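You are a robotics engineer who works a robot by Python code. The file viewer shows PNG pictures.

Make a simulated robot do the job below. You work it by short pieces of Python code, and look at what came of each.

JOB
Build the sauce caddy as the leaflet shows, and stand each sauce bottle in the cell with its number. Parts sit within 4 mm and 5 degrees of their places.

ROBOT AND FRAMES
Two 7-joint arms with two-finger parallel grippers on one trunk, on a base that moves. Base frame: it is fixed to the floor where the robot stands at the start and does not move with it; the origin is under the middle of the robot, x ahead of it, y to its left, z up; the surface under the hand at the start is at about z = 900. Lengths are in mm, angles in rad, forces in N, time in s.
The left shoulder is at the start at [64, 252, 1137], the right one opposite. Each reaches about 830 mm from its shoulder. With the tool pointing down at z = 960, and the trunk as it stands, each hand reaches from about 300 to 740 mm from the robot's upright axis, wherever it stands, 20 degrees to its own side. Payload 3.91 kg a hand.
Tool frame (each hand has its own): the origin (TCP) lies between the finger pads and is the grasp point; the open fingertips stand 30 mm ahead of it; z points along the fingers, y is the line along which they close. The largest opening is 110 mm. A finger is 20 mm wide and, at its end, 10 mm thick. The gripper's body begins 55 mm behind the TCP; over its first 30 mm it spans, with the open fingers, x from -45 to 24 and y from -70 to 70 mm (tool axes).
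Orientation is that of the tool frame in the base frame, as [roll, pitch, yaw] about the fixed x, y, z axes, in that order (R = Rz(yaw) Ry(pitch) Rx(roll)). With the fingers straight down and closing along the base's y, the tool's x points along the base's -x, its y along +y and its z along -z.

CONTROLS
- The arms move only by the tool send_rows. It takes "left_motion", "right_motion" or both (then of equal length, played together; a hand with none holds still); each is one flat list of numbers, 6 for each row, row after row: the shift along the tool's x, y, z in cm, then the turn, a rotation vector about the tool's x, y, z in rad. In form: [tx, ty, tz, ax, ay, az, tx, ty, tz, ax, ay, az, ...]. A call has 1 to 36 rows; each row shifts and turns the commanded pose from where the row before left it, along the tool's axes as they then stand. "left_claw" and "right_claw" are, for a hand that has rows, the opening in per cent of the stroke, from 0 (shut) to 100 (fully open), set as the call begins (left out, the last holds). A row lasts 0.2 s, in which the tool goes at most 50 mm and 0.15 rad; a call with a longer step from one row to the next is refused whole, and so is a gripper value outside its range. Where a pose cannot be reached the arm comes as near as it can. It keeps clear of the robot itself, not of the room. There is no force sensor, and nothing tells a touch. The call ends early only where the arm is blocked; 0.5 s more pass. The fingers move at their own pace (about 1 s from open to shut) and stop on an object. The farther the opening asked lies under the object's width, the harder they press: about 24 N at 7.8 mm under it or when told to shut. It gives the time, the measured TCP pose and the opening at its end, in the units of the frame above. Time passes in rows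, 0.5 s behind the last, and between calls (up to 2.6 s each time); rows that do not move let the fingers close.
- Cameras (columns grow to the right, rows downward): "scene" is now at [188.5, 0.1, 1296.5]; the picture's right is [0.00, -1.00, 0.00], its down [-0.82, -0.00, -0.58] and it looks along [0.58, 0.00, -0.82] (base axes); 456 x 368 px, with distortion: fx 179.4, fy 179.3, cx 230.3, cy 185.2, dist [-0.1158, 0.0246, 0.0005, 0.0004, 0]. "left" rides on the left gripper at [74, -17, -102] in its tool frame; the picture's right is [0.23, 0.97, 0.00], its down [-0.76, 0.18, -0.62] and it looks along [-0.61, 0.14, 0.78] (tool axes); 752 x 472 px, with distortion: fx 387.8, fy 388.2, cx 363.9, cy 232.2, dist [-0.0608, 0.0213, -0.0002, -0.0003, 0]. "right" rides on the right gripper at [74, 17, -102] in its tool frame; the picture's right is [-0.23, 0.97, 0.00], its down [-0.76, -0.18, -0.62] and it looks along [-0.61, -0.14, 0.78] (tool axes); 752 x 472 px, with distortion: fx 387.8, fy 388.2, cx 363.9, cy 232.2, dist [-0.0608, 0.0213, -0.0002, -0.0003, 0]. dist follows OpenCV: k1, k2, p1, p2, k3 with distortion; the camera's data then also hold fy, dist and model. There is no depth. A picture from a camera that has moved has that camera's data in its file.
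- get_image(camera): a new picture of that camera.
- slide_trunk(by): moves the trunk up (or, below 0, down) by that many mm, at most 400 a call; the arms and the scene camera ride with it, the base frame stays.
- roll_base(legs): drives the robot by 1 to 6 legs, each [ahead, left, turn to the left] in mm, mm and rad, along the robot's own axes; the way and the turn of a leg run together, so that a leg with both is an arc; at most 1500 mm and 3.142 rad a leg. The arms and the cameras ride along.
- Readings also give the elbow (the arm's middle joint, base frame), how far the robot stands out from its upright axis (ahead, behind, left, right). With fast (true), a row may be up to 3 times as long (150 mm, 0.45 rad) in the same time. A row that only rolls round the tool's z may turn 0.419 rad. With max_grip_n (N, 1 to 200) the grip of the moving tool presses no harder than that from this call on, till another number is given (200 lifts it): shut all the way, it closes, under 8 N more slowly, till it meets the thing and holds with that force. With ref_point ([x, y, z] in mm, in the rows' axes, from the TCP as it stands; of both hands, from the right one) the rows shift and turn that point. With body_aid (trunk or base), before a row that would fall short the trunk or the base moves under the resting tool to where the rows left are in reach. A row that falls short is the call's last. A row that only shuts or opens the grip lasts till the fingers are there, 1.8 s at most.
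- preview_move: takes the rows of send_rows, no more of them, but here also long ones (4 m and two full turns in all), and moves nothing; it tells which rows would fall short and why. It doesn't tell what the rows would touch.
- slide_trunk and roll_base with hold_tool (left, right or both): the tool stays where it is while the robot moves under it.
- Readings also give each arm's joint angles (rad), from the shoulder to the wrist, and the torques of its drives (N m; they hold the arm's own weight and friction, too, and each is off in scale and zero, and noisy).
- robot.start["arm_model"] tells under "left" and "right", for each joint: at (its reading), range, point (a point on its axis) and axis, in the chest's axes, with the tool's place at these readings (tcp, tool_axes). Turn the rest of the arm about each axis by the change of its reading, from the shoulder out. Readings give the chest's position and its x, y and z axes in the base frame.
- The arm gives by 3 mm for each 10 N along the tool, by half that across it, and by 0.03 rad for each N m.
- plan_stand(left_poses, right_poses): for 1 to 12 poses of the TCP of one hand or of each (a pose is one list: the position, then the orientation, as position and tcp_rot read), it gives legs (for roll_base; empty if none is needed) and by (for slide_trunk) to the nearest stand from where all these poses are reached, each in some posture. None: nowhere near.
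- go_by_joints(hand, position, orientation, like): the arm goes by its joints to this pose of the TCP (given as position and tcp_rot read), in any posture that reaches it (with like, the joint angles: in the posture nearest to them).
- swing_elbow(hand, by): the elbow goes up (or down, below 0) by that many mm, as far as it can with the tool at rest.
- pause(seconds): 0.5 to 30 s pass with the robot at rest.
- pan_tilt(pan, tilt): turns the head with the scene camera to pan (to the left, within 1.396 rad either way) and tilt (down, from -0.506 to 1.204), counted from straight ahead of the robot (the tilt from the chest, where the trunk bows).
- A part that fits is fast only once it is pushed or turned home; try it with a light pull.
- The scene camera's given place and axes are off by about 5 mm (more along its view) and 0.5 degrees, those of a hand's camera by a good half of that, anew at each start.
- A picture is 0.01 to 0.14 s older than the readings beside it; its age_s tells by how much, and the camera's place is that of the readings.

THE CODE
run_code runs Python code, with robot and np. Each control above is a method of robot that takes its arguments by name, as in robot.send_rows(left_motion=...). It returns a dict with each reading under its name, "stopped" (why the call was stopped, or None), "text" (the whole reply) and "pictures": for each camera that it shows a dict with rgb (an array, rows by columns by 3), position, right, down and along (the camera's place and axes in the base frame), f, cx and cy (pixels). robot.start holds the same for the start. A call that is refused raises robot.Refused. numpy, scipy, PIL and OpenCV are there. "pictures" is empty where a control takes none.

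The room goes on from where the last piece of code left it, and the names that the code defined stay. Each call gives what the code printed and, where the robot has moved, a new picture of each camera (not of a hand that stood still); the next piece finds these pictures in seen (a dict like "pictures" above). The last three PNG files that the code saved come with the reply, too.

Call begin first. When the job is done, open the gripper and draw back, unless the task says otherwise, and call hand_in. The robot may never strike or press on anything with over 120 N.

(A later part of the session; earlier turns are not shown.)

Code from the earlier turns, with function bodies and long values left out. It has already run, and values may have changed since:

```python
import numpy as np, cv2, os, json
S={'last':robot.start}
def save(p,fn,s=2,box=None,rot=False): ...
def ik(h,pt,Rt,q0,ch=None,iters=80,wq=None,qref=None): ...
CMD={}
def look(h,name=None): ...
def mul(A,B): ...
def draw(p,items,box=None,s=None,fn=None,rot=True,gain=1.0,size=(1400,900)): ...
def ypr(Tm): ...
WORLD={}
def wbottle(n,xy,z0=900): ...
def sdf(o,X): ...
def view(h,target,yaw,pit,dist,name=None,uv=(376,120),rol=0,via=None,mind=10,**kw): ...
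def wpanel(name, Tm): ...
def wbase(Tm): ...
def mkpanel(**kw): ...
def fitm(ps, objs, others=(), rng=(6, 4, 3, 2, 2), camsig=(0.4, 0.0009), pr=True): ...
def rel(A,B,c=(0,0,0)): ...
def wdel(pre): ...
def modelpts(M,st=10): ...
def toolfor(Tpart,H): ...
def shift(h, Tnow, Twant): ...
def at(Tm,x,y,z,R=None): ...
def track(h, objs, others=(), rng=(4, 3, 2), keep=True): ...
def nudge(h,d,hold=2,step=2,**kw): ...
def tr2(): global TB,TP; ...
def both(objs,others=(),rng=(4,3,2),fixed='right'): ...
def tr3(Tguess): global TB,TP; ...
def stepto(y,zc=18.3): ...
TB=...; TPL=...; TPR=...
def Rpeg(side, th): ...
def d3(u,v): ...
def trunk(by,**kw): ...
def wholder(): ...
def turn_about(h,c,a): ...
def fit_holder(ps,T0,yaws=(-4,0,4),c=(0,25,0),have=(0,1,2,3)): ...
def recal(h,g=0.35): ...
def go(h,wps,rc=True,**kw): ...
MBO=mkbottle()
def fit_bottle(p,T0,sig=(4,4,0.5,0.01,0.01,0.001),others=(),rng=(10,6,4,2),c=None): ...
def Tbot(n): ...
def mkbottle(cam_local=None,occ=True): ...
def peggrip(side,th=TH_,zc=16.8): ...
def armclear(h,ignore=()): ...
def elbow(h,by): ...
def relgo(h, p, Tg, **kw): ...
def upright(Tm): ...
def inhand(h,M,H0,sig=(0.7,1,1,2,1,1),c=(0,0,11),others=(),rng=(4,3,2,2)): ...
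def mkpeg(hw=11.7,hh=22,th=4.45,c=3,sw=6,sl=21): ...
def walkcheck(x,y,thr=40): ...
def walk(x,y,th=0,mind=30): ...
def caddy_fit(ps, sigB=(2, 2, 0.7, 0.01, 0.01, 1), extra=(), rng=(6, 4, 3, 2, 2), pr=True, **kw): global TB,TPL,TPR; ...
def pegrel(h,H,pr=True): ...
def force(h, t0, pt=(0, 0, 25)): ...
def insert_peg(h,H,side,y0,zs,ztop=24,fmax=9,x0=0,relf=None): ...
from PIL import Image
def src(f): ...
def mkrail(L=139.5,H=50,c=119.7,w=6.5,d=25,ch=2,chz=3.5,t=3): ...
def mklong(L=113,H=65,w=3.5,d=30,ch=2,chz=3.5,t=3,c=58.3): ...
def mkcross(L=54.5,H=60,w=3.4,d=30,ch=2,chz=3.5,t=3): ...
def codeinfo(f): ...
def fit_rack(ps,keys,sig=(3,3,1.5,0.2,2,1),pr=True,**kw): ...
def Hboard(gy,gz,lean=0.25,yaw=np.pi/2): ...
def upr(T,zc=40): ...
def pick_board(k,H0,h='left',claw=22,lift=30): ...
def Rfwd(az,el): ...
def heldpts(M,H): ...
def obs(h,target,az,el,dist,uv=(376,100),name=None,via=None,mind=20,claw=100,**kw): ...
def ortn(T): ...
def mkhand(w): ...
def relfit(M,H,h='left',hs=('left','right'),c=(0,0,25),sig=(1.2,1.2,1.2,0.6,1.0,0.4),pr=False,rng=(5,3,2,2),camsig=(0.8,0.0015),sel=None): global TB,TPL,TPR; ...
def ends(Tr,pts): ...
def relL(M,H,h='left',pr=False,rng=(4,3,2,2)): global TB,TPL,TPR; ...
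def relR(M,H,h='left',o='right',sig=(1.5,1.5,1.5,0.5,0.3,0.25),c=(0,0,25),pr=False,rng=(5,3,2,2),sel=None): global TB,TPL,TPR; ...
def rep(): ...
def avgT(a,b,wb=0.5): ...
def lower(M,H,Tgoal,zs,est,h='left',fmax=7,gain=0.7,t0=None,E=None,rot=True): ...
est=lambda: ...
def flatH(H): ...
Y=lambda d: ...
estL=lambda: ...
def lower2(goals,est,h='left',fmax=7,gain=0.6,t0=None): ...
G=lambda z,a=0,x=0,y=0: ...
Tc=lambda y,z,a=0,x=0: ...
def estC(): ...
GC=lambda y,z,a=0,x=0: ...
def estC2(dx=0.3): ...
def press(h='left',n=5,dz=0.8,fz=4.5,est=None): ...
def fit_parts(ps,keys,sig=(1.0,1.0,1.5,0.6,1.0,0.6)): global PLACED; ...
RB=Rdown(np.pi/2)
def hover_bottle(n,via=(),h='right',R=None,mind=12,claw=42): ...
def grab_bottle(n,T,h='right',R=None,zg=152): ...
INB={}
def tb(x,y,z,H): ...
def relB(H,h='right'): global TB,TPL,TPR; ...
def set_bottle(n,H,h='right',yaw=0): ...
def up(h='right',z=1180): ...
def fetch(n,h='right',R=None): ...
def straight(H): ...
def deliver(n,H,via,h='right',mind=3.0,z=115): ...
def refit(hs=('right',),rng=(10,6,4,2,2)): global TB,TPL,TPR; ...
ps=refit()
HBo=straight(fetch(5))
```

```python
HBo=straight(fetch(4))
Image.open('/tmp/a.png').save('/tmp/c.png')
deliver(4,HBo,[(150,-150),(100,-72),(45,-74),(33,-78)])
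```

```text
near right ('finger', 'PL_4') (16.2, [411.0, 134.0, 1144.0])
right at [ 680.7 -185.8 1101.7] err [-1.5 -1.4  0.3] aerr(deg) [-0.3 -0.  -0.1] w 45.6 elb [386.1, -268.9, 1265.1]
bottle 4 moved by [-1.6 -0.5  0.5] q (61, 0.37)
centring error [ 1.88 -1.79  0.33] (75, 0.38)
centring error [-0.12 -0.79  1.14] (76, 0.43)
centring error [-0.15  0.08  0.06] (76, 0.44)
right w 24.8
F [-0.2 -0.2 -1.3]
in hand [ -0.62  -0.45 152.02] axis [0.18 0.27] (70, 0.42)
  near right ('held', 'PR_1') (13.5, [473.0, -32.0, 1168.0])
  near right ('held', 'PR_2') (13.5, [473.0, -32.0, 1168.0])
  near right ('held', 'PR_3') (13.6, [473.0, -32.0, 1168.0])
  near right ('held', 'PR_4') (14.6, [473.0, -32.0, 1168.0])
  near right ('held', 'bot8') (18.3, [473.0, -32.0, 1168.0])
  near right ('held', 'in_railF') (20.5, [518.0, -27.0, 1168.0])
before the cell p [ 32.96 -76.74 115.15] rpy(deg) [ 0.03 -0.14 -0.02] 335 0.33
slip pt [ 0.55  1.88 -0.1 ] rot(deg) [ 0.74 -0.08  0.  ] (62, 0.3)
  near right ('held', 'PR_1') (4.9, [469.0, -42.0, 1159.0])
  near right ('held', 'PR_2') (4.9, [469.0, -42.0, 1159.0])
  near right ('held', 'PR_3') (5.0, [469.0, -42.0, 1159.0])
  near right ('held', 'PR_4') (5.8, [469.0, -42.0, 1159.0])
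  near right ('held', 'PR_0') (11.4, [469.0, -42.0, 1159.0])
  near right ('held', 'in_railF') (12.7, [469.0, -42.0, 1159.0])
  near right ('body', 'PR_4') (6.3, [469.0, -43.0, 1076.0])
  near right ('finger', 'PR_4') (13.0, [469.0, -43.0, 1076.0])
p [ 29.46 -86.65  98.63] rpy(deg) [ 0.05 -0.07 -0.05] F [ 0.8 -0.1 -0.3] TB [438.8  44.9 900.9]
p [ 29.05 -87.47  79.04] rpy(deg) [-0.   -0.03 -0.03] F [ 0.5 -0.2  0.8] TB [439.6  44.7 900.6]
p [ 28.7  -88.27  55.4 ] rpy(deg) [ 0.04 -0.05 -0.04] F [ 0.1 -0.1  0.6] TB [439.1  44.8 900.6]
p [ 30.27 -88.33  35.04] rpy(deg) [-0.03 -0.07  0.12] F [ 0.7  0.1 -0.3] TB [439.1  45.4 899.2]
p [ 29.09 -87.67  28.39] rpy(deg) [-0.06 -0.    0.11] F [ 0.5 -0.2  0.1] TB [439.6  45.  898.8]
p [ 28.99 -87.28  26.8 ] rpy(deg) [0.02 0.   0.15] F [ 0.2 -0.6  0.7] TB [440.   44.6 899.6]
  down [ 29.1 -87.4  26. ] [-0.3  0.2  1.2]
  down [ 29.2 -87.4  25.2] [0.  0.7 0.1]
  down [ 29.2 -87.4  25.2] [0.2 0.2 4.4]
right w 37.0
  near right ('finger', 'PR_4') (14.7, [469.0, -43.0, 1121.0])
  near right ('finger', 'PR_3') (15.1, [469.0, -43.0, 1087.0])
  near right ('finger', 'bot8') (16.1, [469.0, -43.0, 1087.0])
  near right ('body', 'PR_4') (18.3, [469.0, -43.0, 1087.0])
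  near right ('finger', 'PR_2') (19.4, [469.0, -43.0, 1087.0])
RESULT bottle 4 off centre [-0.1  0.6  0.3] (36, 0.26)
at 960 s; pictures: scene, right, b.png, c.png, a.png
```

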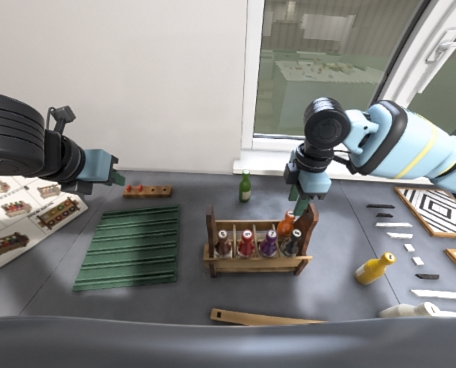

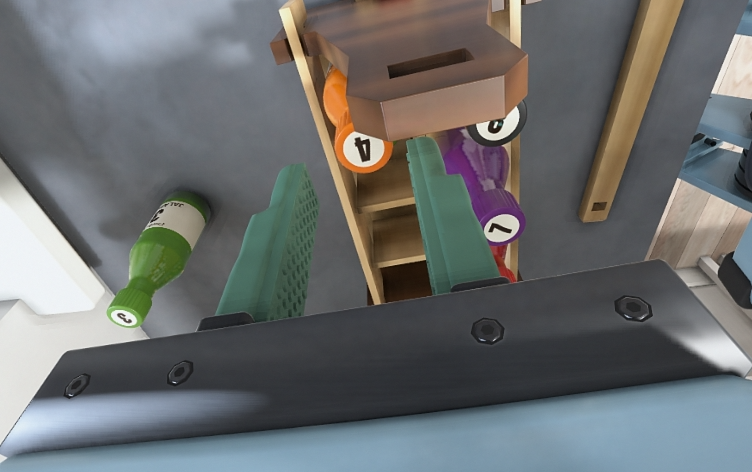

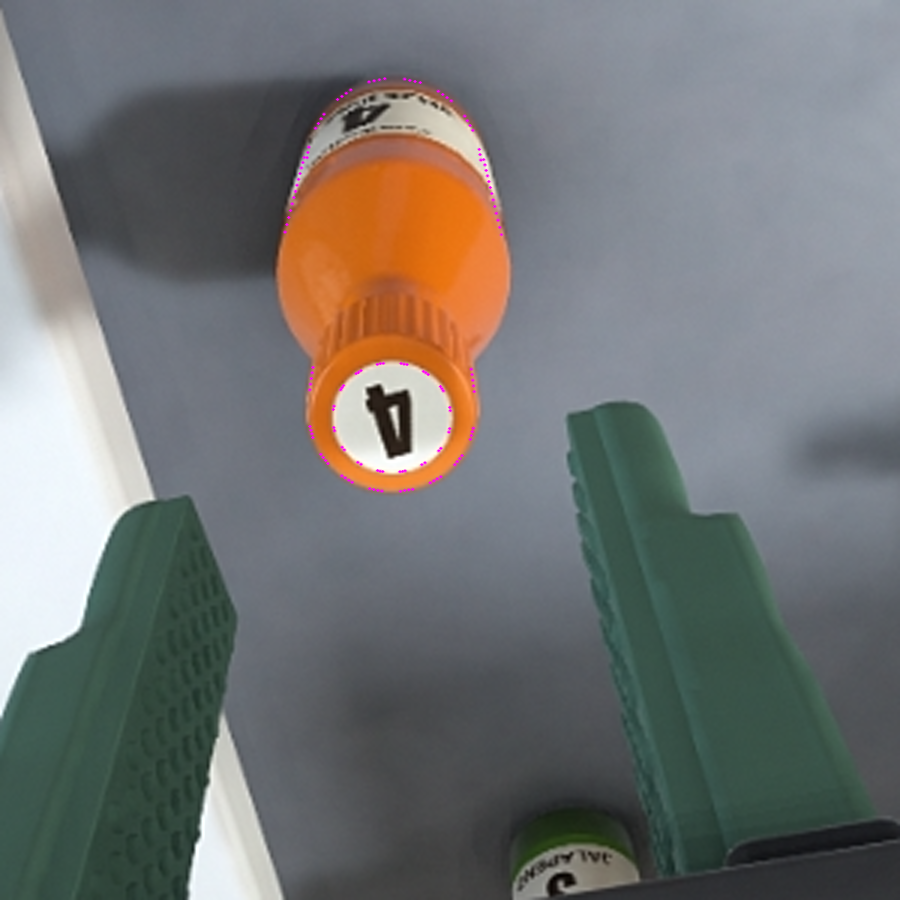

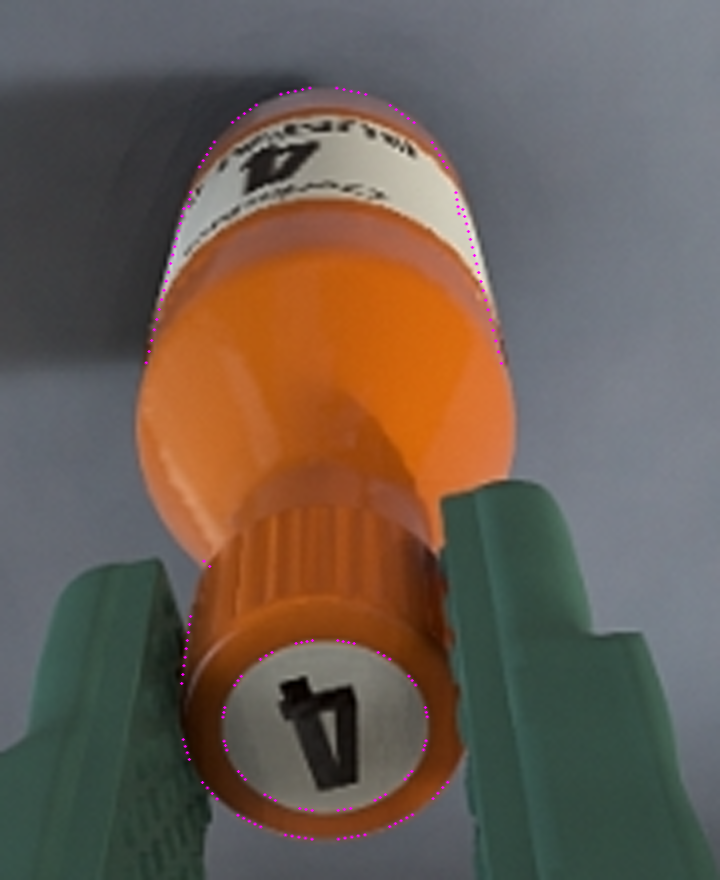

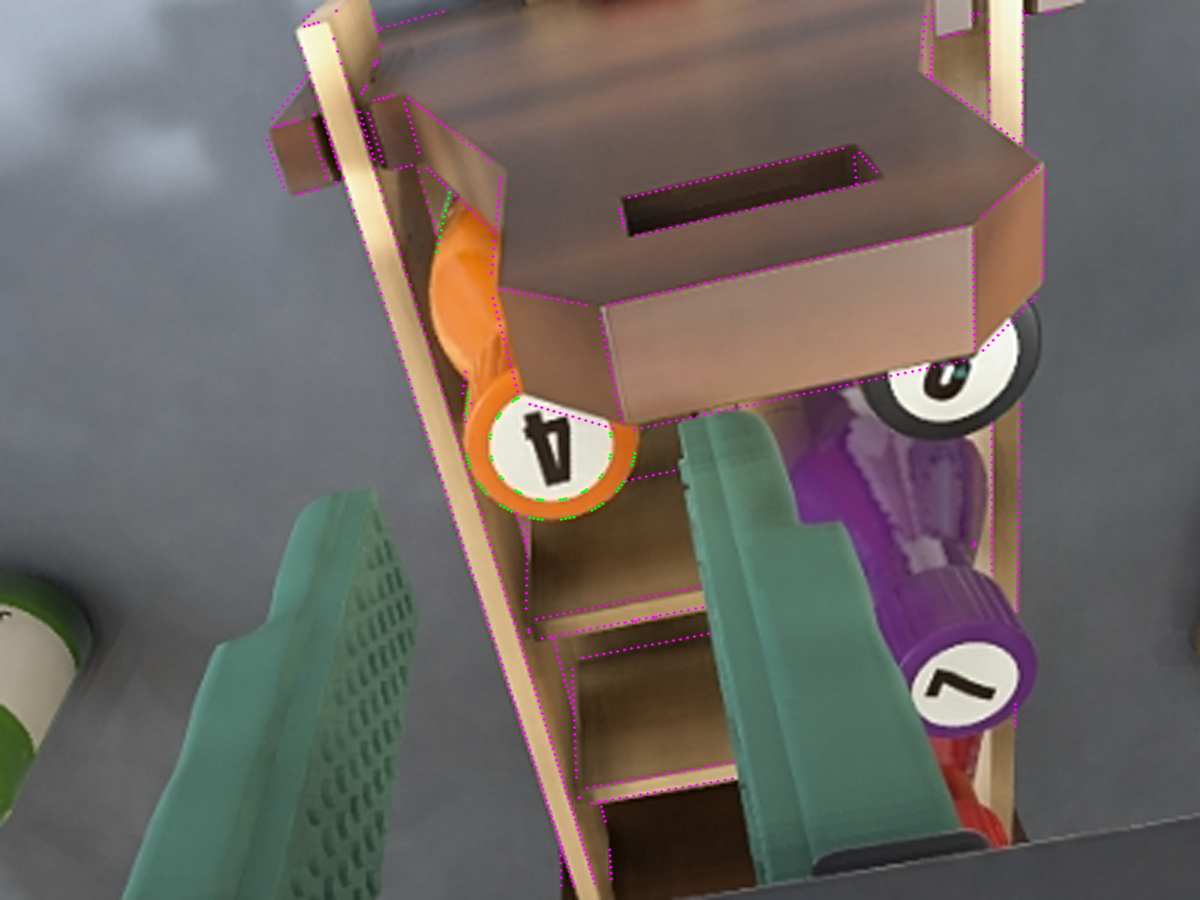

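```python
HBo=straight(fetch(3))
Image.open('/tmp/a.png').save('/tmp/c.png')
deliver(3,HBo,[(110,-20),(60,-25),(34,-27)])
```

```text
near right ('finger', 'PR_4') (15.4, [469.0, -43.0, 1144.0])
right at [ 672.4   58.2 1100.7] err [ 0.2 -1.6 -0.7] aerr(deg) [ 0.   0.3 -0.1] w 46.0 elb [417.9, -109.9, 1270.6]
bottle 3 moved by [ 0.8 -0.2  0.5] q (61, 0.27)
centring error [-0.64 -0.9   0.96] (76, 0.45)
centring error [ 0.19 -0.2   1.13] (77, 0.42)
right w 24.7
F [-0.3  0.2 -1.6]
in hand [ -0.26  -0.86 150.78] axis [0.19 0.48] (71, 0.35)
  near right ('held', 'bot4') (15.0, [475.0, 18.0, 1166.0])
  near right ('held', 'bot7') (19.4, [475.0, 18.0, 1166.0])
  near right ('held', 'in_railF') (20.5, [475.0, 18.0, 1166.0])
  near right ('held', 'table') (24.6, [672.0, 59.0, 1075.0])
before the cell p [ 35.54 -28.32 114.92] rpy(deg) [ 0.09 -0.1  -0.15] 291 0.3
slip pt [-0.17 -0.14 -0.07] rot(deg) [-0.05  0.22 -0.  ] (71, 0.28)
  near right ('held', 'in_railF') (12.4, [469.0, 17.0, 1157.0])
  near right ('held', 'bot7') (13.3, [469.0, 17.0, 1157.0])
  near right ('held', 'bot4') (13.6, [469.0, 17.0, 1157.0])
  near right ('held', 'in_long') (22.2, [469.0, 17.0, 1157.0])
  near right ('held', 'in_crossR') (22.2, [469.0, 17.0, 1157.0])
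  near right ('held', 'in_cross0') (22.5, [469.0, 17.0, 1157.0])
p [ 29.67 -28.88  98.38] rpy(deg) [-0.02 -0.1  -0.12] F [ 0.3 -0.3  0.2] TB [439.5  45.5 900.4]
p [ 29.08 -28.84  79.98] rpy(deg) [ 0.03 -0.07 -0.07] F [ 0.2 -0.2 -1.1] TB [439.5  46.4 900.5]
p [ 28.88 -29.3   55.04] rpy(deg) [ 0.02 -0.06 -0.07] F [ 0.3 -0.  -0.6] TB [439.   46.8 900.4]
p [ 28.38 -29.47  34.92] rpy(deg) [-0.    0.16  0.31] F [ 0.3 -0.6 -0.9] TB [439.4  46.3 900.2]
p [ 28.62 -28.3   27.62] rpy(deg) [0.09 0.19 0.31] F [ 0.7 -0.2 -1.5] TB [439.5  46.3 900.7]
p [ 29.54 -29.45  25.98] rpy(deg) [ 0.08  0.21 -0.21] F [ 0.7 -0.3 -1.1] TB [439.4  46.5 900.7]
  down [ 29.1 -29.4  25.3] [0.1 0.5 0.4]
  down [ 29.2 -29.3  24.7] [0.1 0.2 0.2]
  down [ 29.1 -29.3  24.7] [-0.  -0.   4.6]
right w 35.6
  near right ('finger', 'bot7') (17.5, [470.0, 16.0, 1086.0])
RESULT bottle 3 off centre [-0.3  0.3  0.7] (55, 0.25)
at 984 s; pictures: scene, right, b.png, c.png, a.png
```

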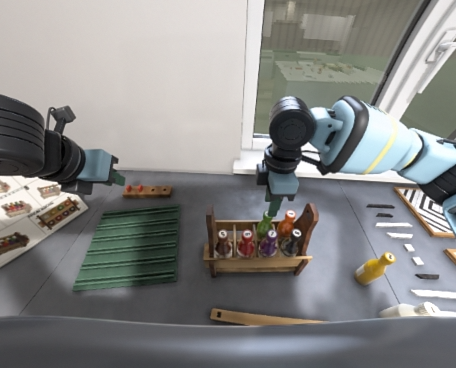

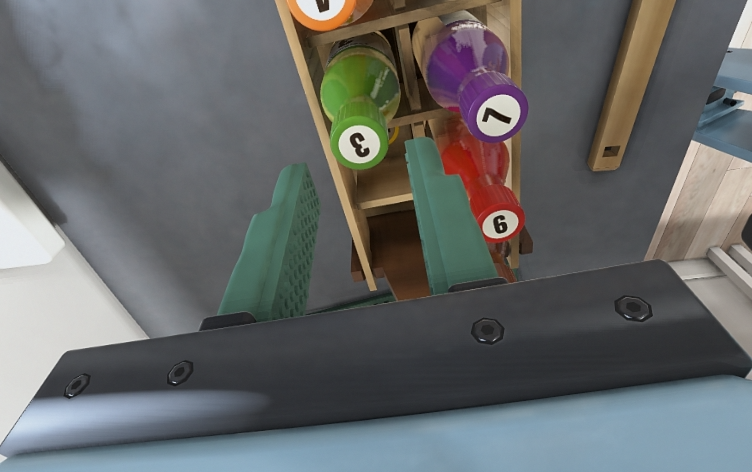

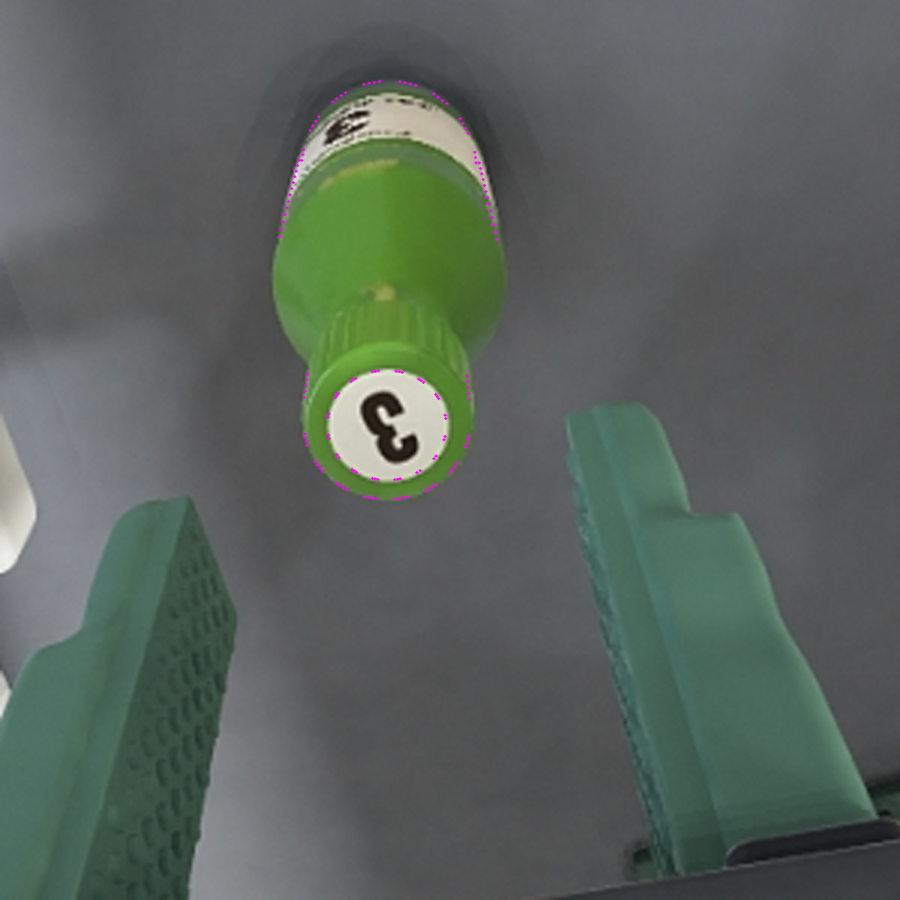

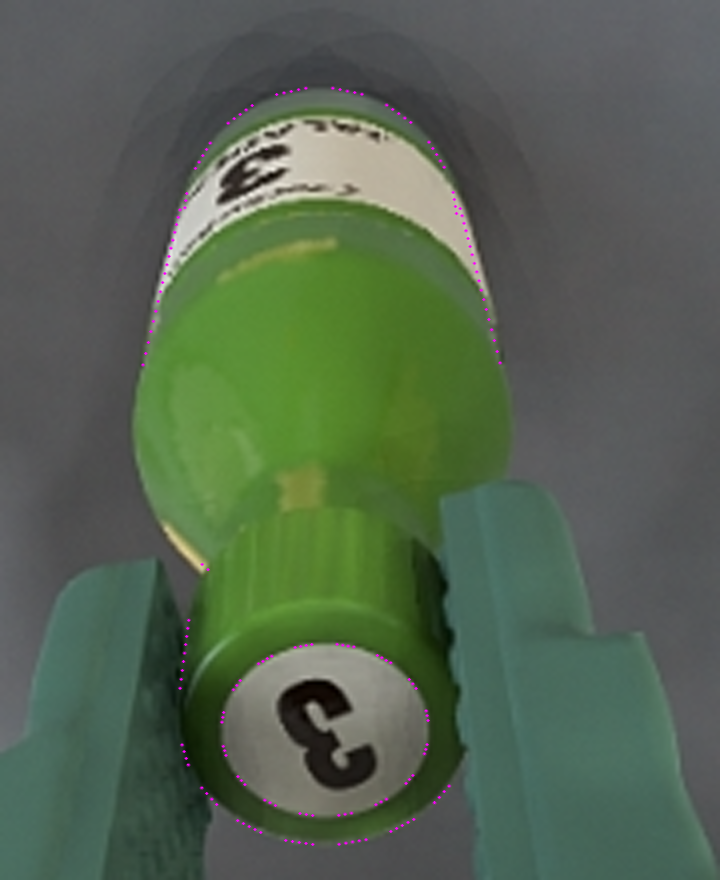

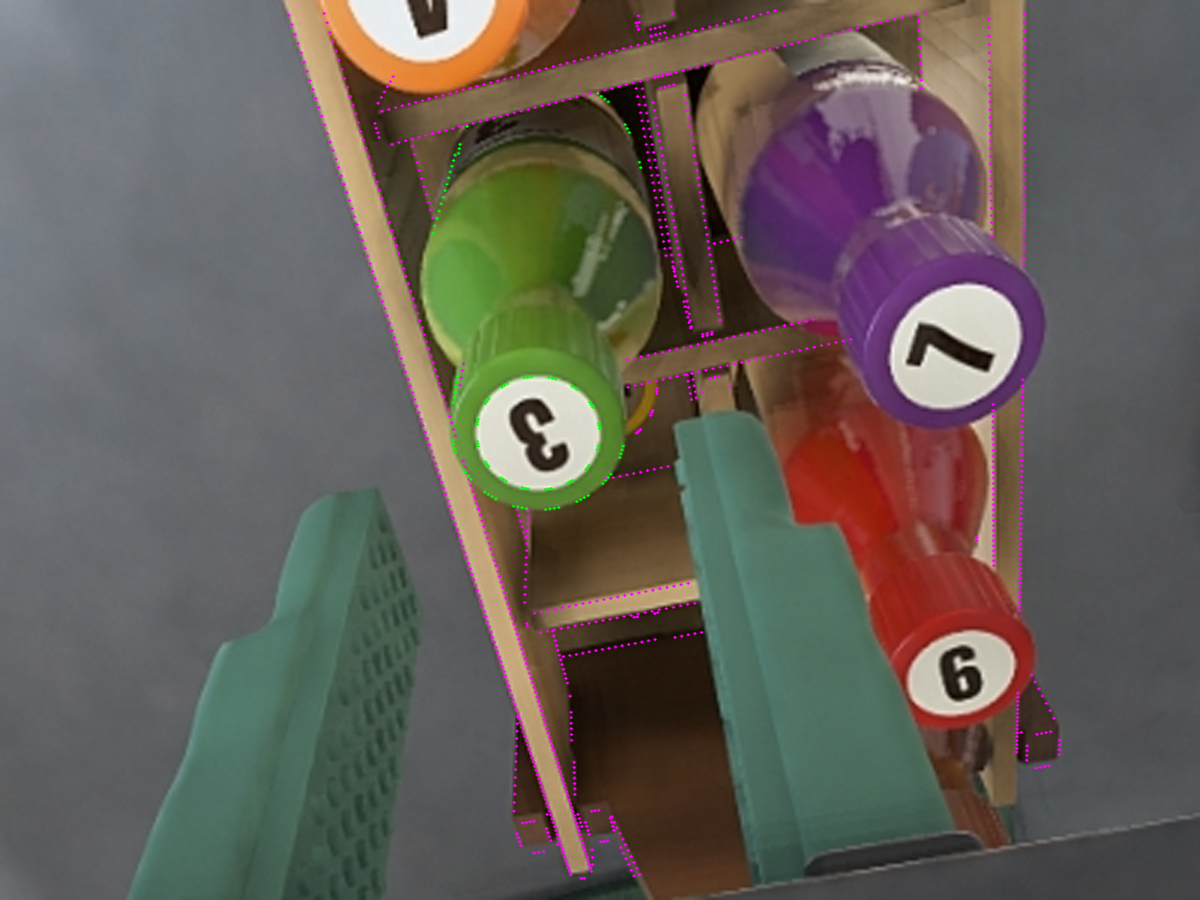

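```python
go('right',[up(z=1190),(np.array([510,-110,1190.]),RB)],mind=8,quiet=True)
walk(8,130)
go('right',[(np.array([455,-100,1190.]),RB)],mind=8,quiet=True,hold=1)
ps=refit()
q1=np.array(S['last']['right_joint angles'])
for P in [(239,-283,1052),(239,-283,1180),at(TB,29,87,176)[0],at(TB,100,70,268)[0]]:
    r=ik('right',np.array(P,float),RB,q1); print(np.round(P),np.round(r[0],2),round(r[1],3))
```

```text
robot [8.4, 130.9, -0.008] chest [5.7, 127.9, 1252.1]
TB p [439.01  44.47 900.32] rpy(deg) [-0.01  0.09 -0.05] change [-1.1 -2.  -0.7] [375] 0.26
[ 239 -283 1052] [ 1.71  1.77 -1.55  2.47  1.56 -1.55 -0.88] 0.0
[ 239 -283 1180] [ 2.    1.67 -1.32  2.38  1.93 -1.93 -0.81] 0.0
[ 468.  131. 1076.] [ 1.8   0.18 -1.57  1.48  1.61 -1.58 -0.28] 0.0
[ 539.  114. 1168.] [ 1.93  0.09 -1.5   1.08  1.68 -1.73 -0.57] 0.0
at 989 s; pictures: scene, right, left
```

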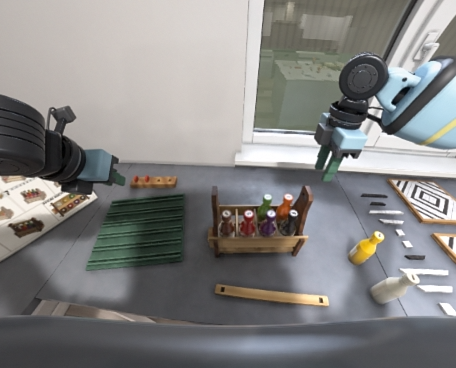

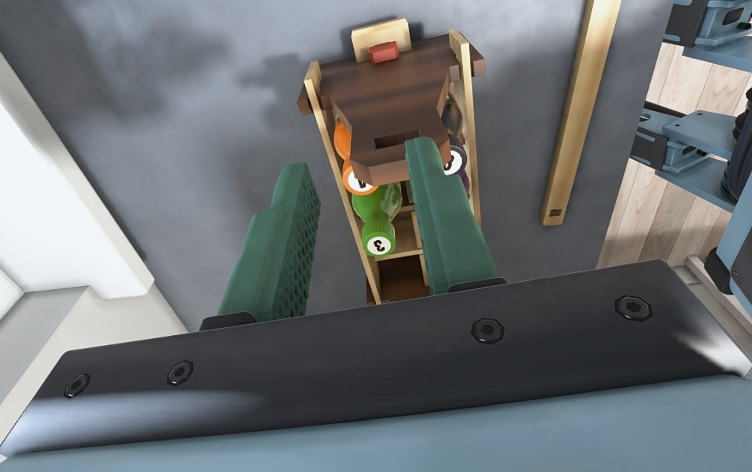

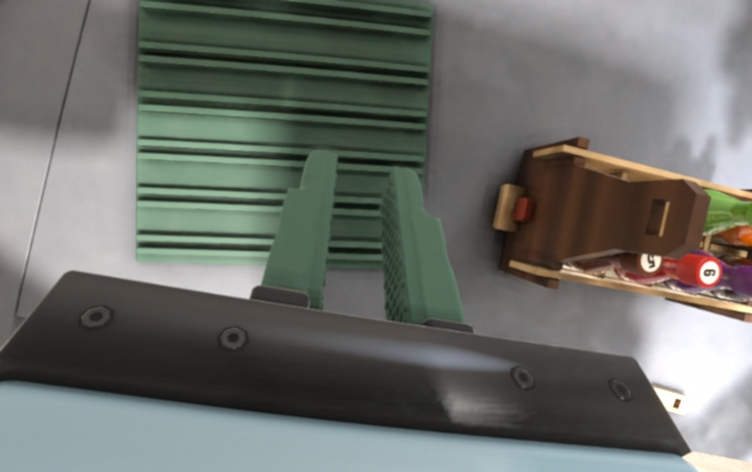

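```python
HBo=straight(fetch(2))
Image.open('/tmp/a.png').save('/tmp/c.png')
deliver(2,HBo,[(60,-250),(120,-160),(100,30),(60,32),(34,31)])
```

```text
right at [ 350.  -266.  1103.2] err [0.5 0.4 1.8] aerr(deg) [-0.1 -0.1  0.2] w 45.9 elb [104.0, -447.7, 1252.8]
bottle 2 moved by [-0.3 -2.8  0.8] q (57, 0.31)
centring error [ 0.81 -0.22  1.27] (76, 0.24)
centring error [-0.01 -0.44  0.58] (78, 0.26)
right w 24.9
F [-0.2  0.3 -1.7]
in hand [ -0.1    0.33 151.49] axis [ 0.18 -0.02] (71, 0.38)
  near right ('held', 'bot3') (15.0, [473.0, 76.0, 1167.0])
  near right ('held', 'bot6') (17.9, [473.0, 76.0, 1167.0])
  near right ('held', 'in_railF') (20.5, [509.0, 76.0, 1167.0])
  near right ('held', 'table') (24.1, [349.0, -269.0, 1076.0])
before the cell p [ 33.66  30.49 114.14] rpy(deg) [ 0.05 -0.13 -0.37] 278 0.23
slip pt [ 0.59  0.09 -0.51] rot(deg) [-0.05 -0.11  0.  ] (71, 0.2)
  near right ('held', 'in_railF') (12.6, [469.0, 75.0, 1158.0])
  near right ('held', 'bot6') (13.3, [469.0, 75.0, 1158.0])
  near right ('held', 'bot3') (13.7, [469.0, 75.0, 1158.0])
  near right ('held', 'in_cross0') (22.7, [469.0, 75.0, 1158.0])
  near right ('held', 'in_long') (22.8, [469.0, 75.0, 1158.0])
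  near right ('held', 'in_crossL') (23.0, [469.0, 75.0, 1158.0])
p [30.89 30.72 97.22] rpy(deg) [ 0.08 -0.05  0.17] F [-0.3 -0.  -1. ] TB [439.6  46.2 900.6]
p [29.18 29.16 79.58] rpy(deg) [ 0.1  -0.13  0.16] F [-0.1 -0.1 -0.3] TB [439.7  46.6 900. ]
p [28.99 29.61 55.06] rpy(deg) [ 0.1  -0.04  0.26] F [-0.1  0.3 -0.9] TB [439.3  46.3 899.9]
p [27.95 28.96 34.3 ] rpy(deg) [-0.18  0.26 -0.08] F [ 0.4 -0.6 -1.6] TB [439.1  46.  900. ]
p [28.81 28.97 28.49] rpy(deg) [-0.18  0.21 -0.05] F [-0.   0.2 -1.1] TB [439.1  46.9 901. ]
p [28.78 28.99 26.68] rpy(deg) [-0.12  0.28 -0.07] F [-0.2  0.2 -0.9] TB [439.6  46.5 900. ]
  down [28.9 28.9 25.1] [ 0.4 -0.1 -0.7]
  down [28.9 29.  24.6] [ 0.4 -0.2 -0.3]
  down [28.9 29.  24.6] [-0.2 -0.6  3.3]
right w 36.7
  near right ('finger', 'bot6') (16.7, [469.0, 75.0, 1087.0])
RESULT bottle 2 off centre [-1.2 -0.3  0.9] (55, 0.28)
at 1017 s; pictures: scene, right, b.png, c.png, a.png
```

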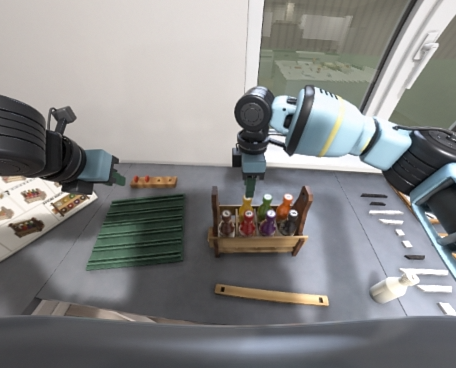

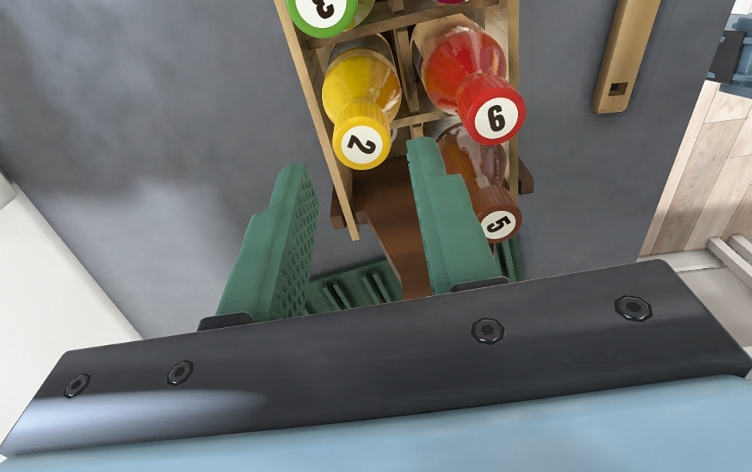

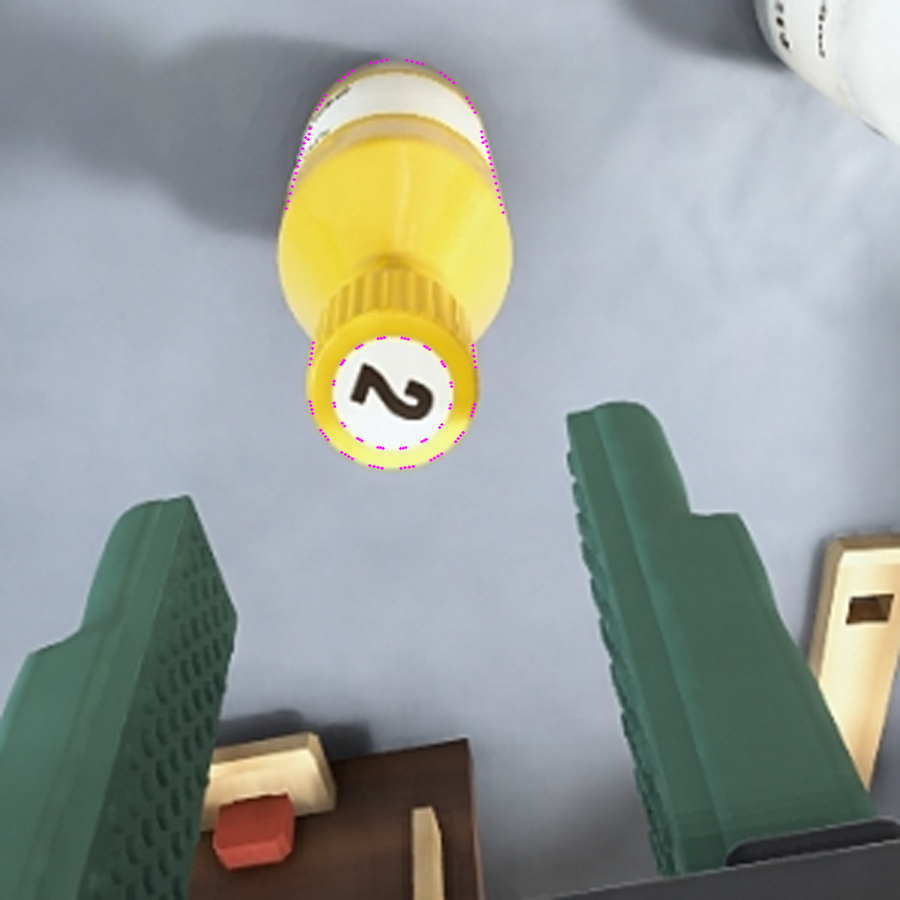

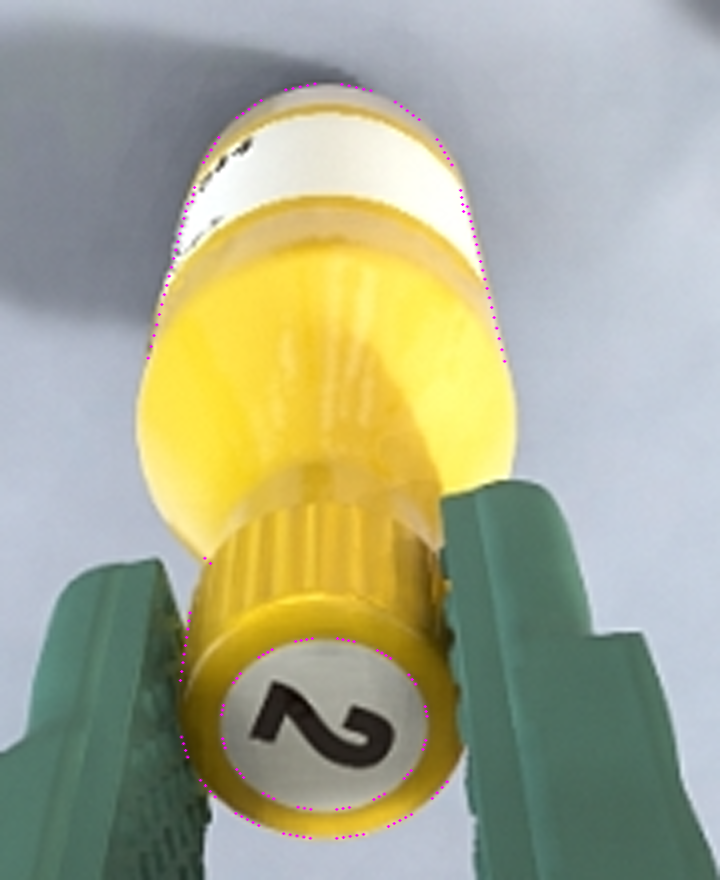

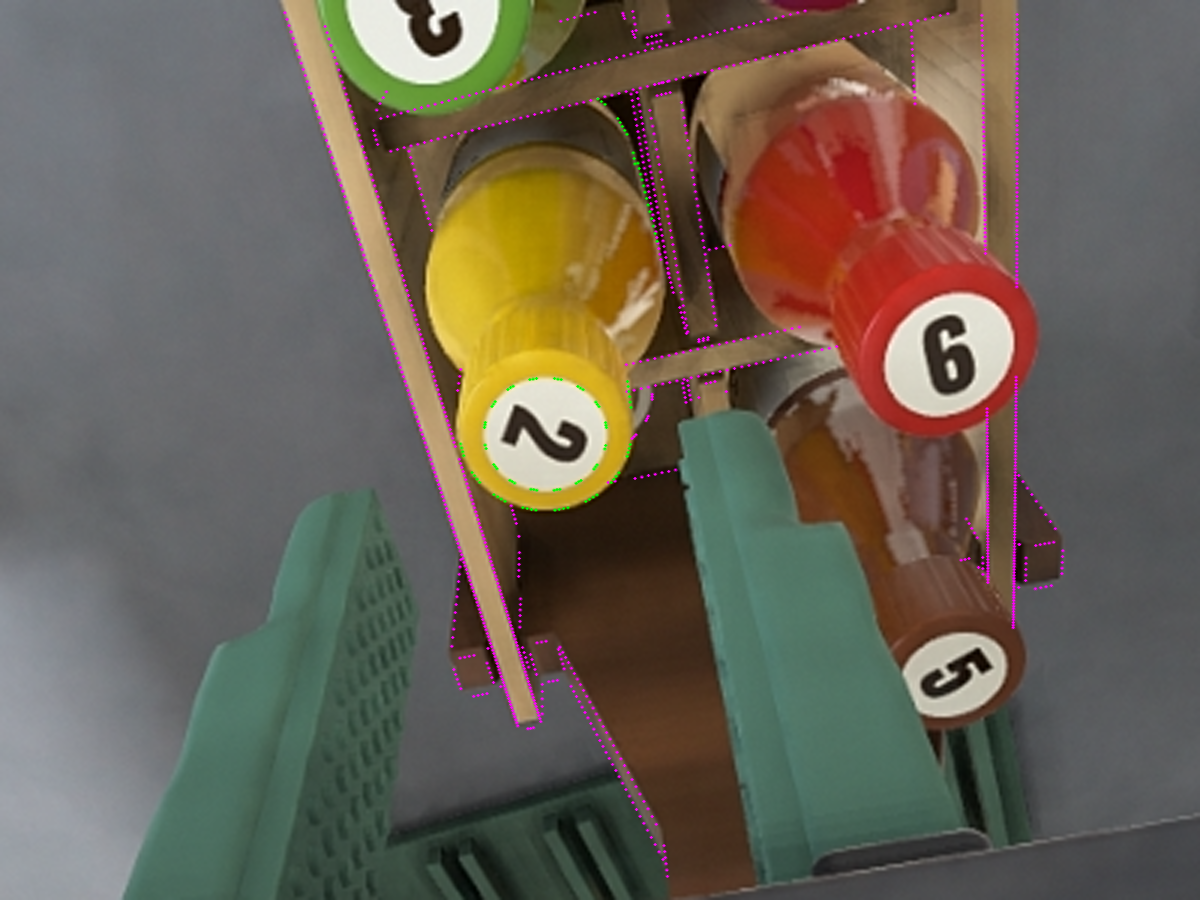

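```python
go('right',[up(z=1190),(np.array([465,-150,1190.]),RB)],mind=8,quiet=True)
walk(0,185)
go('right',[(np.array([455,-100,1190.]),RB)],mind=8,quiet=True,hold=1)
ps=refit()
HBo=straight(fetch(1))
```

```text
robot [0.5, 180.6, -0.008] chest [-4.6, 183.0, 1252.9]
TB p [438.95  44.29 900.29] rpy(deg) [-0.01  0.08 -0.1 ] change [-0.4 -1.9 -0.2] [368] 0.25
right at [ 239.5 -284.6 1101.2] err [ 0.8 -1.9 -0.2] aerr(deg) [-0.2  0.  -0.1] w 45.8 elb [-44.1, -398.0, 1245.3]
bottle 1 moved by [ 0.7 -3.4  0.6] q (44, 0.51)
centring error [ 1.87 -1.65  0.81] (50, 0.21)
centring error [-1.63 -0.17  1.39] (50, 0.2)
centring error [-0.51 -0.14  0.42] (50, 0.21)
right w 24.9
F [-0.3 -0.2  1.2]
in hand [ -0.7    0.53 151.21] axis [ 0.44 -0.04] (53, 0.29)
at 1031 s; pictures: scene, right, left, b.png, a.png
```

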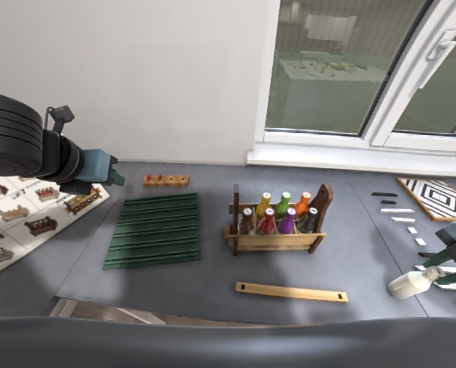

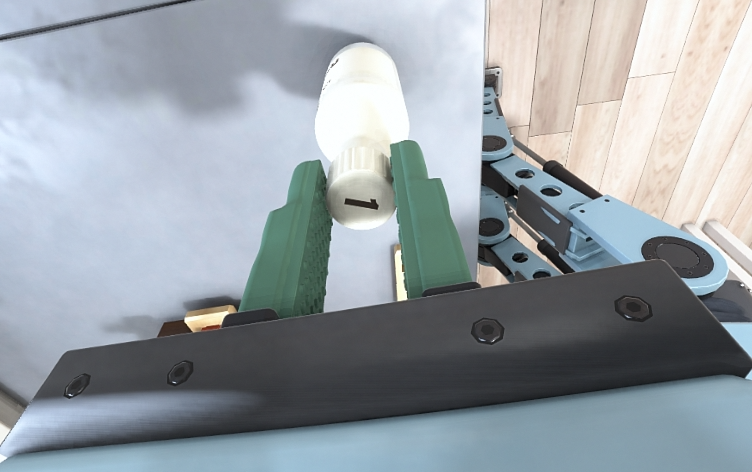

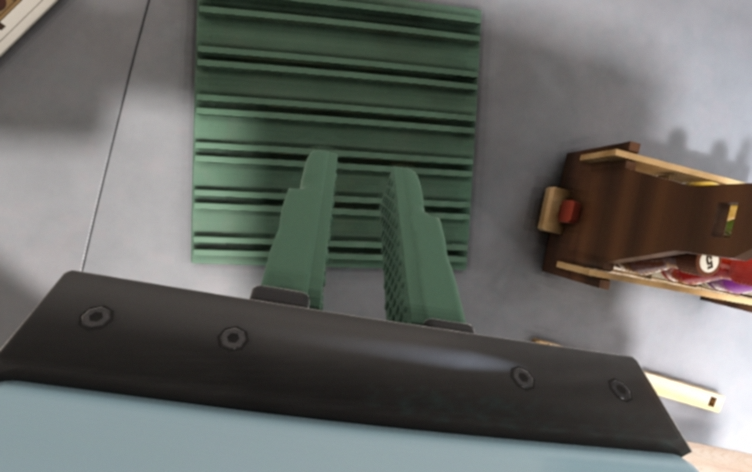

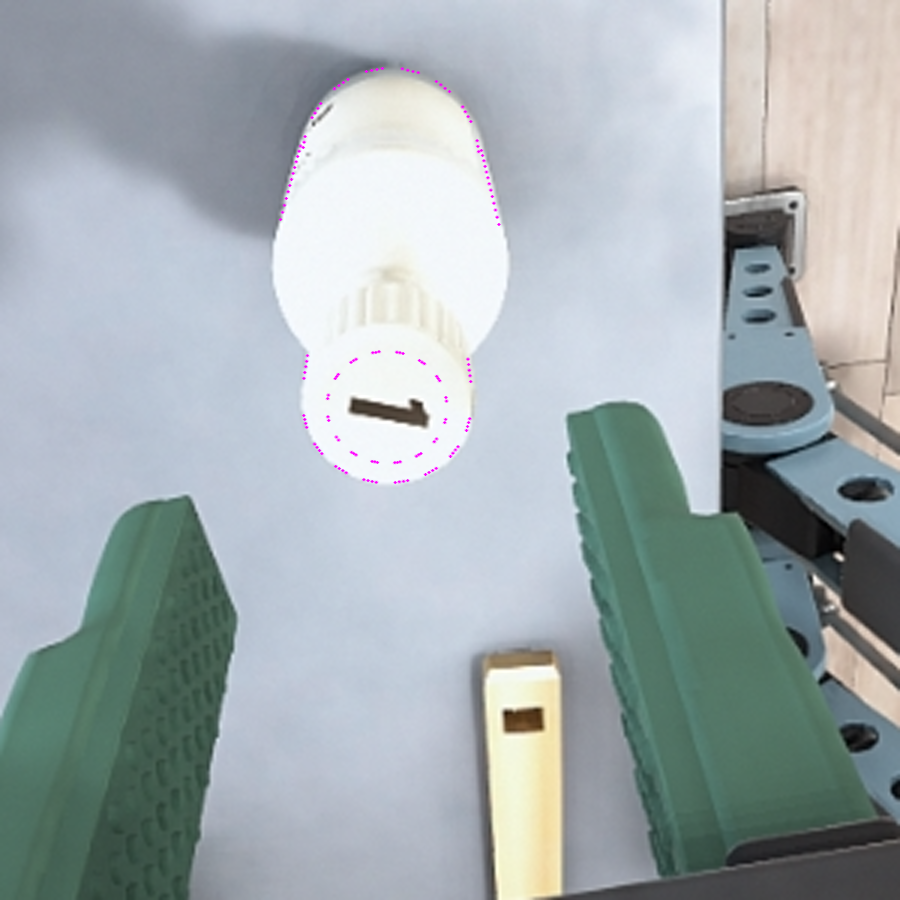

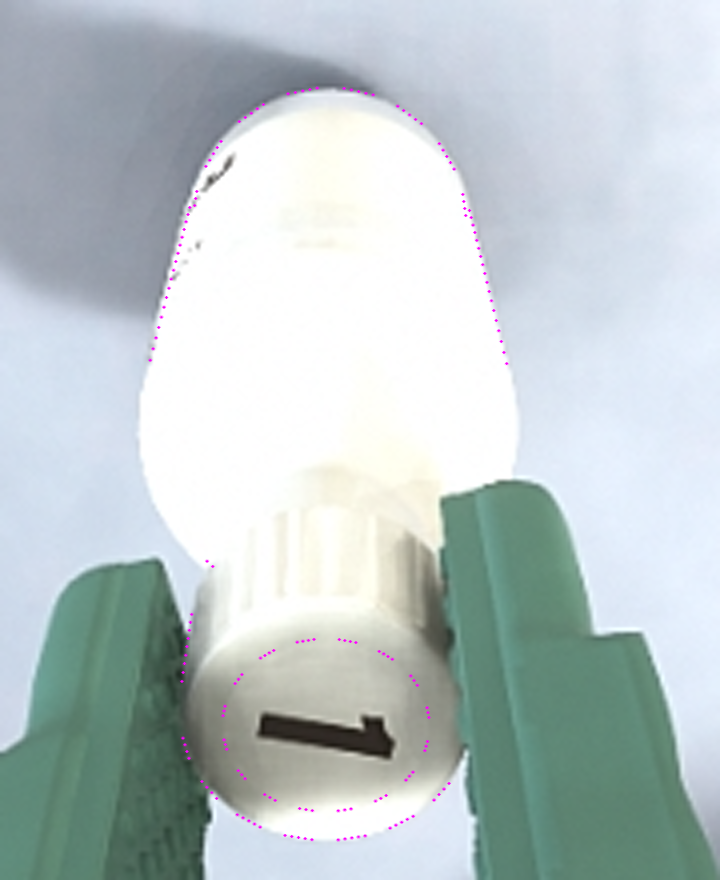

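```python
deliver(1,HBo,[(40,-250),(115,-160),(97,60),(70,78),(36,82)])
```

```text
near right ('held', 'bot2') (8.1, [475.0, 127.0, 1166.0])
  near right ('held', 'PL_2') (9.6, [475.0, 127.0, 1166.0])
  near right ('held', 'PL_1') (9.7, [475.0, 127.0, 1166.0])
  near right ('held', 'PL_3') (10.5, [475.0, 127.0, 1166.0])
  near right ('held', 'PL_4') (11.2, [475.0, 127.0, 1166.0])
  near right ('held', 'bot5') (20.2, [475.0, 127.0, 1166.0])
before the cell p [ 35.95  81.74 116.84] rpy(deg) [ 0.27 -0.01 -0.14] 278 0.19
slip pt [ 0.5   0.13 -0.4 ] rot(deg) [-0.08 -0.03  0.  ] (51, 0.28)
  near right ('held', 'PL_1') (6.0, [469.0, 132.0, 1156.0])
  near right ('held', 'PL_2') (6.0, [469.0, 132.0, 1156.0])
  near right ('held', 'PL_3') (6.0, [469.0, 132.0, 1156.0])
  near right ('held', 'PL_4') (6.8, [469.0, 132.0, 1156.0])
  near right ('held', 'bot2') (10.6, [472.0, 130.0, 1162.0])
  near right ('held', 'PL_0') (10.8, [469.0, 132.0, 1156.0])
  near right ('body', 'PL_4') (5.0, [469.0, 134.0, 1074.0])
  near right ('finger', 'PL_4') (12.2, [469.0, 134.0, 1074.0])
p [29.58 87.43 97.88] rpy(deg) [-0.23  0.07 -0.1 ] F [-0.  -0.4  0.3] TB [438.8  46.1 900.3]
p [28.87 88.4  79.37] rpy(deg) [-0.15 -0.01  0.02] F [ 0.1 -0.3  0.8] TB [438.7  46.  900.7]
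p [28.25 87.86 54.04] rpy(deg) [-0.18  0.04  0.03] F [ 0.9  0.3 -1.6] TB [439.3  46.1 900.2]
p [28.93 87.66 34.61] rpy(deg) [0.28 0.04 0.07] F [ 0.5 -0.7  0.3] TB [438.8  46.3 900.1]
p [29.21 87.87 27.68] rpy(deg) [-0.07 -0.04  0.01] F [ 0.5 -0.2 -0.7] TB [438.8  45.4 900.4]
p [29.37 87.48 26.25] rpy(deg) [-0.22 -0.03  0.01] F [ 0.2 -0.5 -0.2] TB [439.2  46.5 901.1]
  down [29.4 87.6 25.8] [0.  0.3 0.7]
  down [29.4 87.6 25.7] [-0.6 -0.3  4.2]
right w 35.5
  near right ('finger', 'PL_4') (15.7, [469.0, 133.0, 1087.0])
  near right ('finger', 'PL_3') (16.6, [469.0, 133.0, 1087.0])
  near right ('finger', 'bot5') (17.3, [469.0, 133.0, 1087.0])
  near right ('body', 'PL_4') (17.7, [469.0, 133.0, 1087.0])
  near right ('finger', 'PL_2') (20.5, [469.0, 133.0, 1087.0])
RESULT bottle 1 off centre [-0.7  0.4  0.5] (39, 0.24)
at 1053 s; pictures: scene, right, a.png
```

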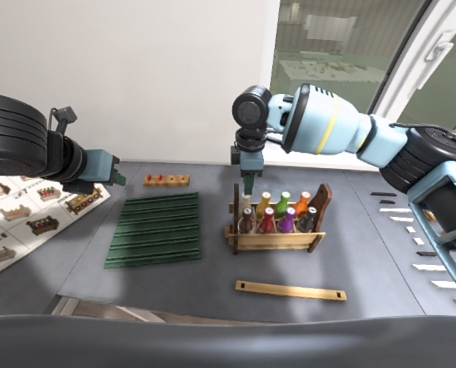

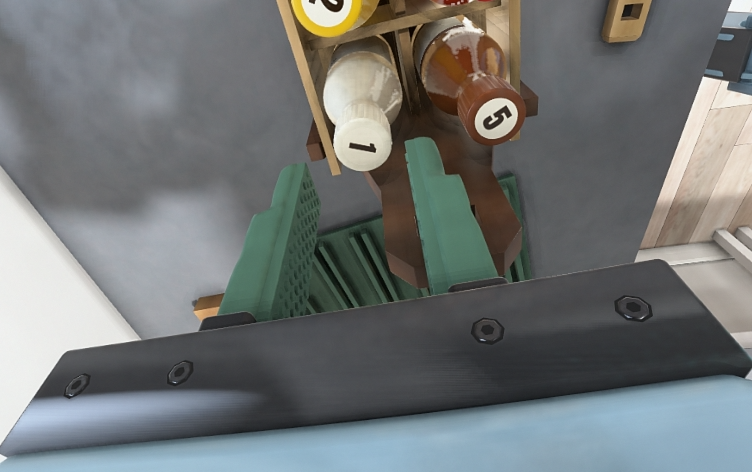

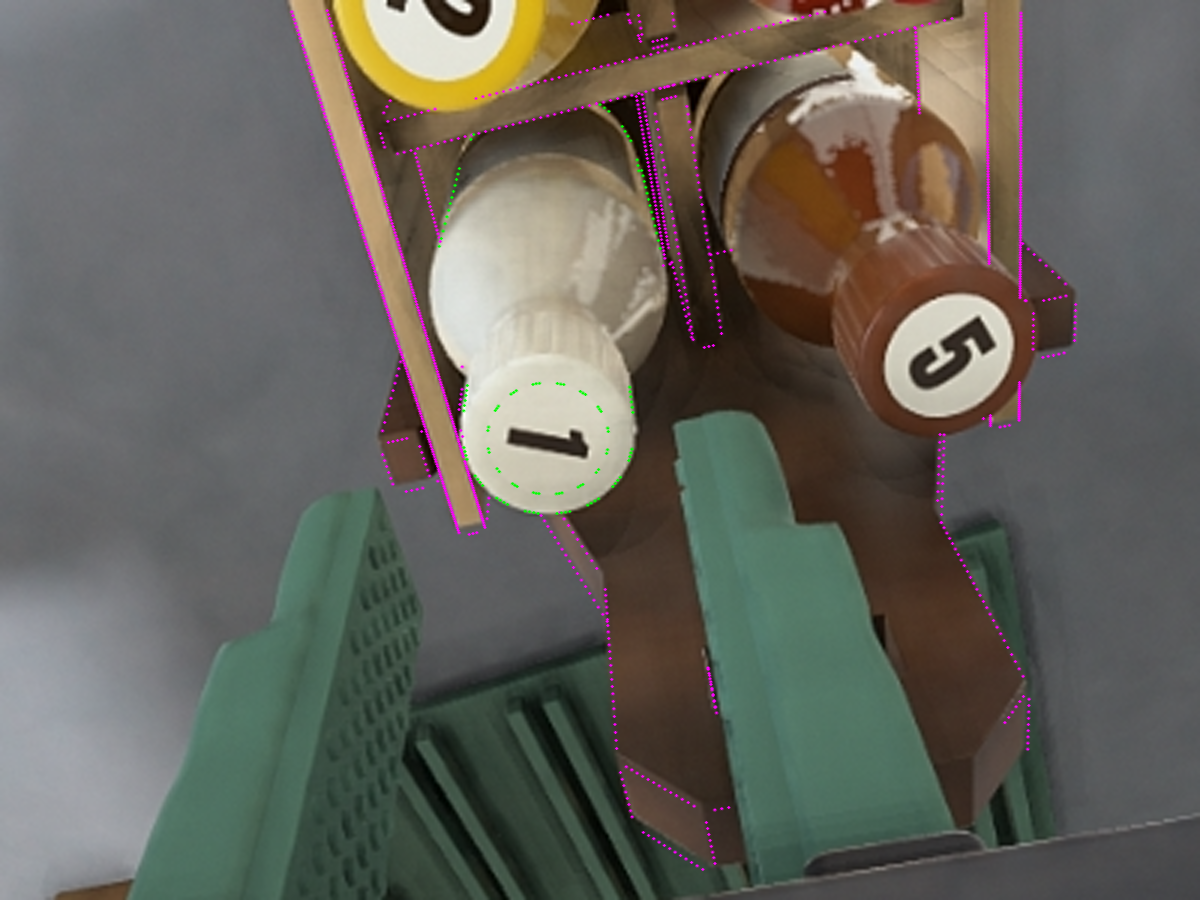

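```python
go('right',[up(z=1190),(np.array([455,-60,1190.]),RB)],mind=8,quiet=True)
p0,R0=CMD['left']; go('left',[(p0+[40,60,0],R0)],quiet=True)
walk(-45,70)
go('right',[(np.array([450,-110,1190.]),RB)],mind=8,quiet=True,hold=1)
ps=refit()
go('right',[(np.array([270,-110,1150.]),RB),(np.array([255,-90,1040.]),RB)],mind=15,hold=1)
h1=look('right','hdA'); print(S['last']['right_joint angles'])
go('right',[(np.array([275,70,1040.]),RB)],mind=15,hold=1)
h2=look('right','hdB')
save(h1,'/tmp/a.png',s=2); save(h2,'/tmp/b.png',s=2)
```

```text
near right ('finger', 'PL_4') (15.8, [470.0, 133.0, 1133.0])
robot [-42.7, 69.3, -0.002] chest [-49.3, 69.4, 1252.5]
TB p [439.41  44.91 899.91] rpy(deg) [-0.01  0.09 -0.06] change [-0.1 -0.2 -1. ] [328] 0.3
right at [ 254.7  -91.  1039.7] err [-0.3 -1.  -0.3] aerr(deg) [-0.1  0.1  0.1] w 35.5 elb [225.4, -397.0, 1232.1]
[1.679, 0.787, -1.571, 2.356, 1.503, -1.573, -0.007]
right at [ 276.5   70.5 1039.7] err [ 1.5  0.5 -0.3] aerr(deg) [-0.1  0.1 -0. ] w 35.5 elb [296.5, -236.0, 1229.8]
at 1066 s; pictures: scene, right, left, a.png, b.png
```

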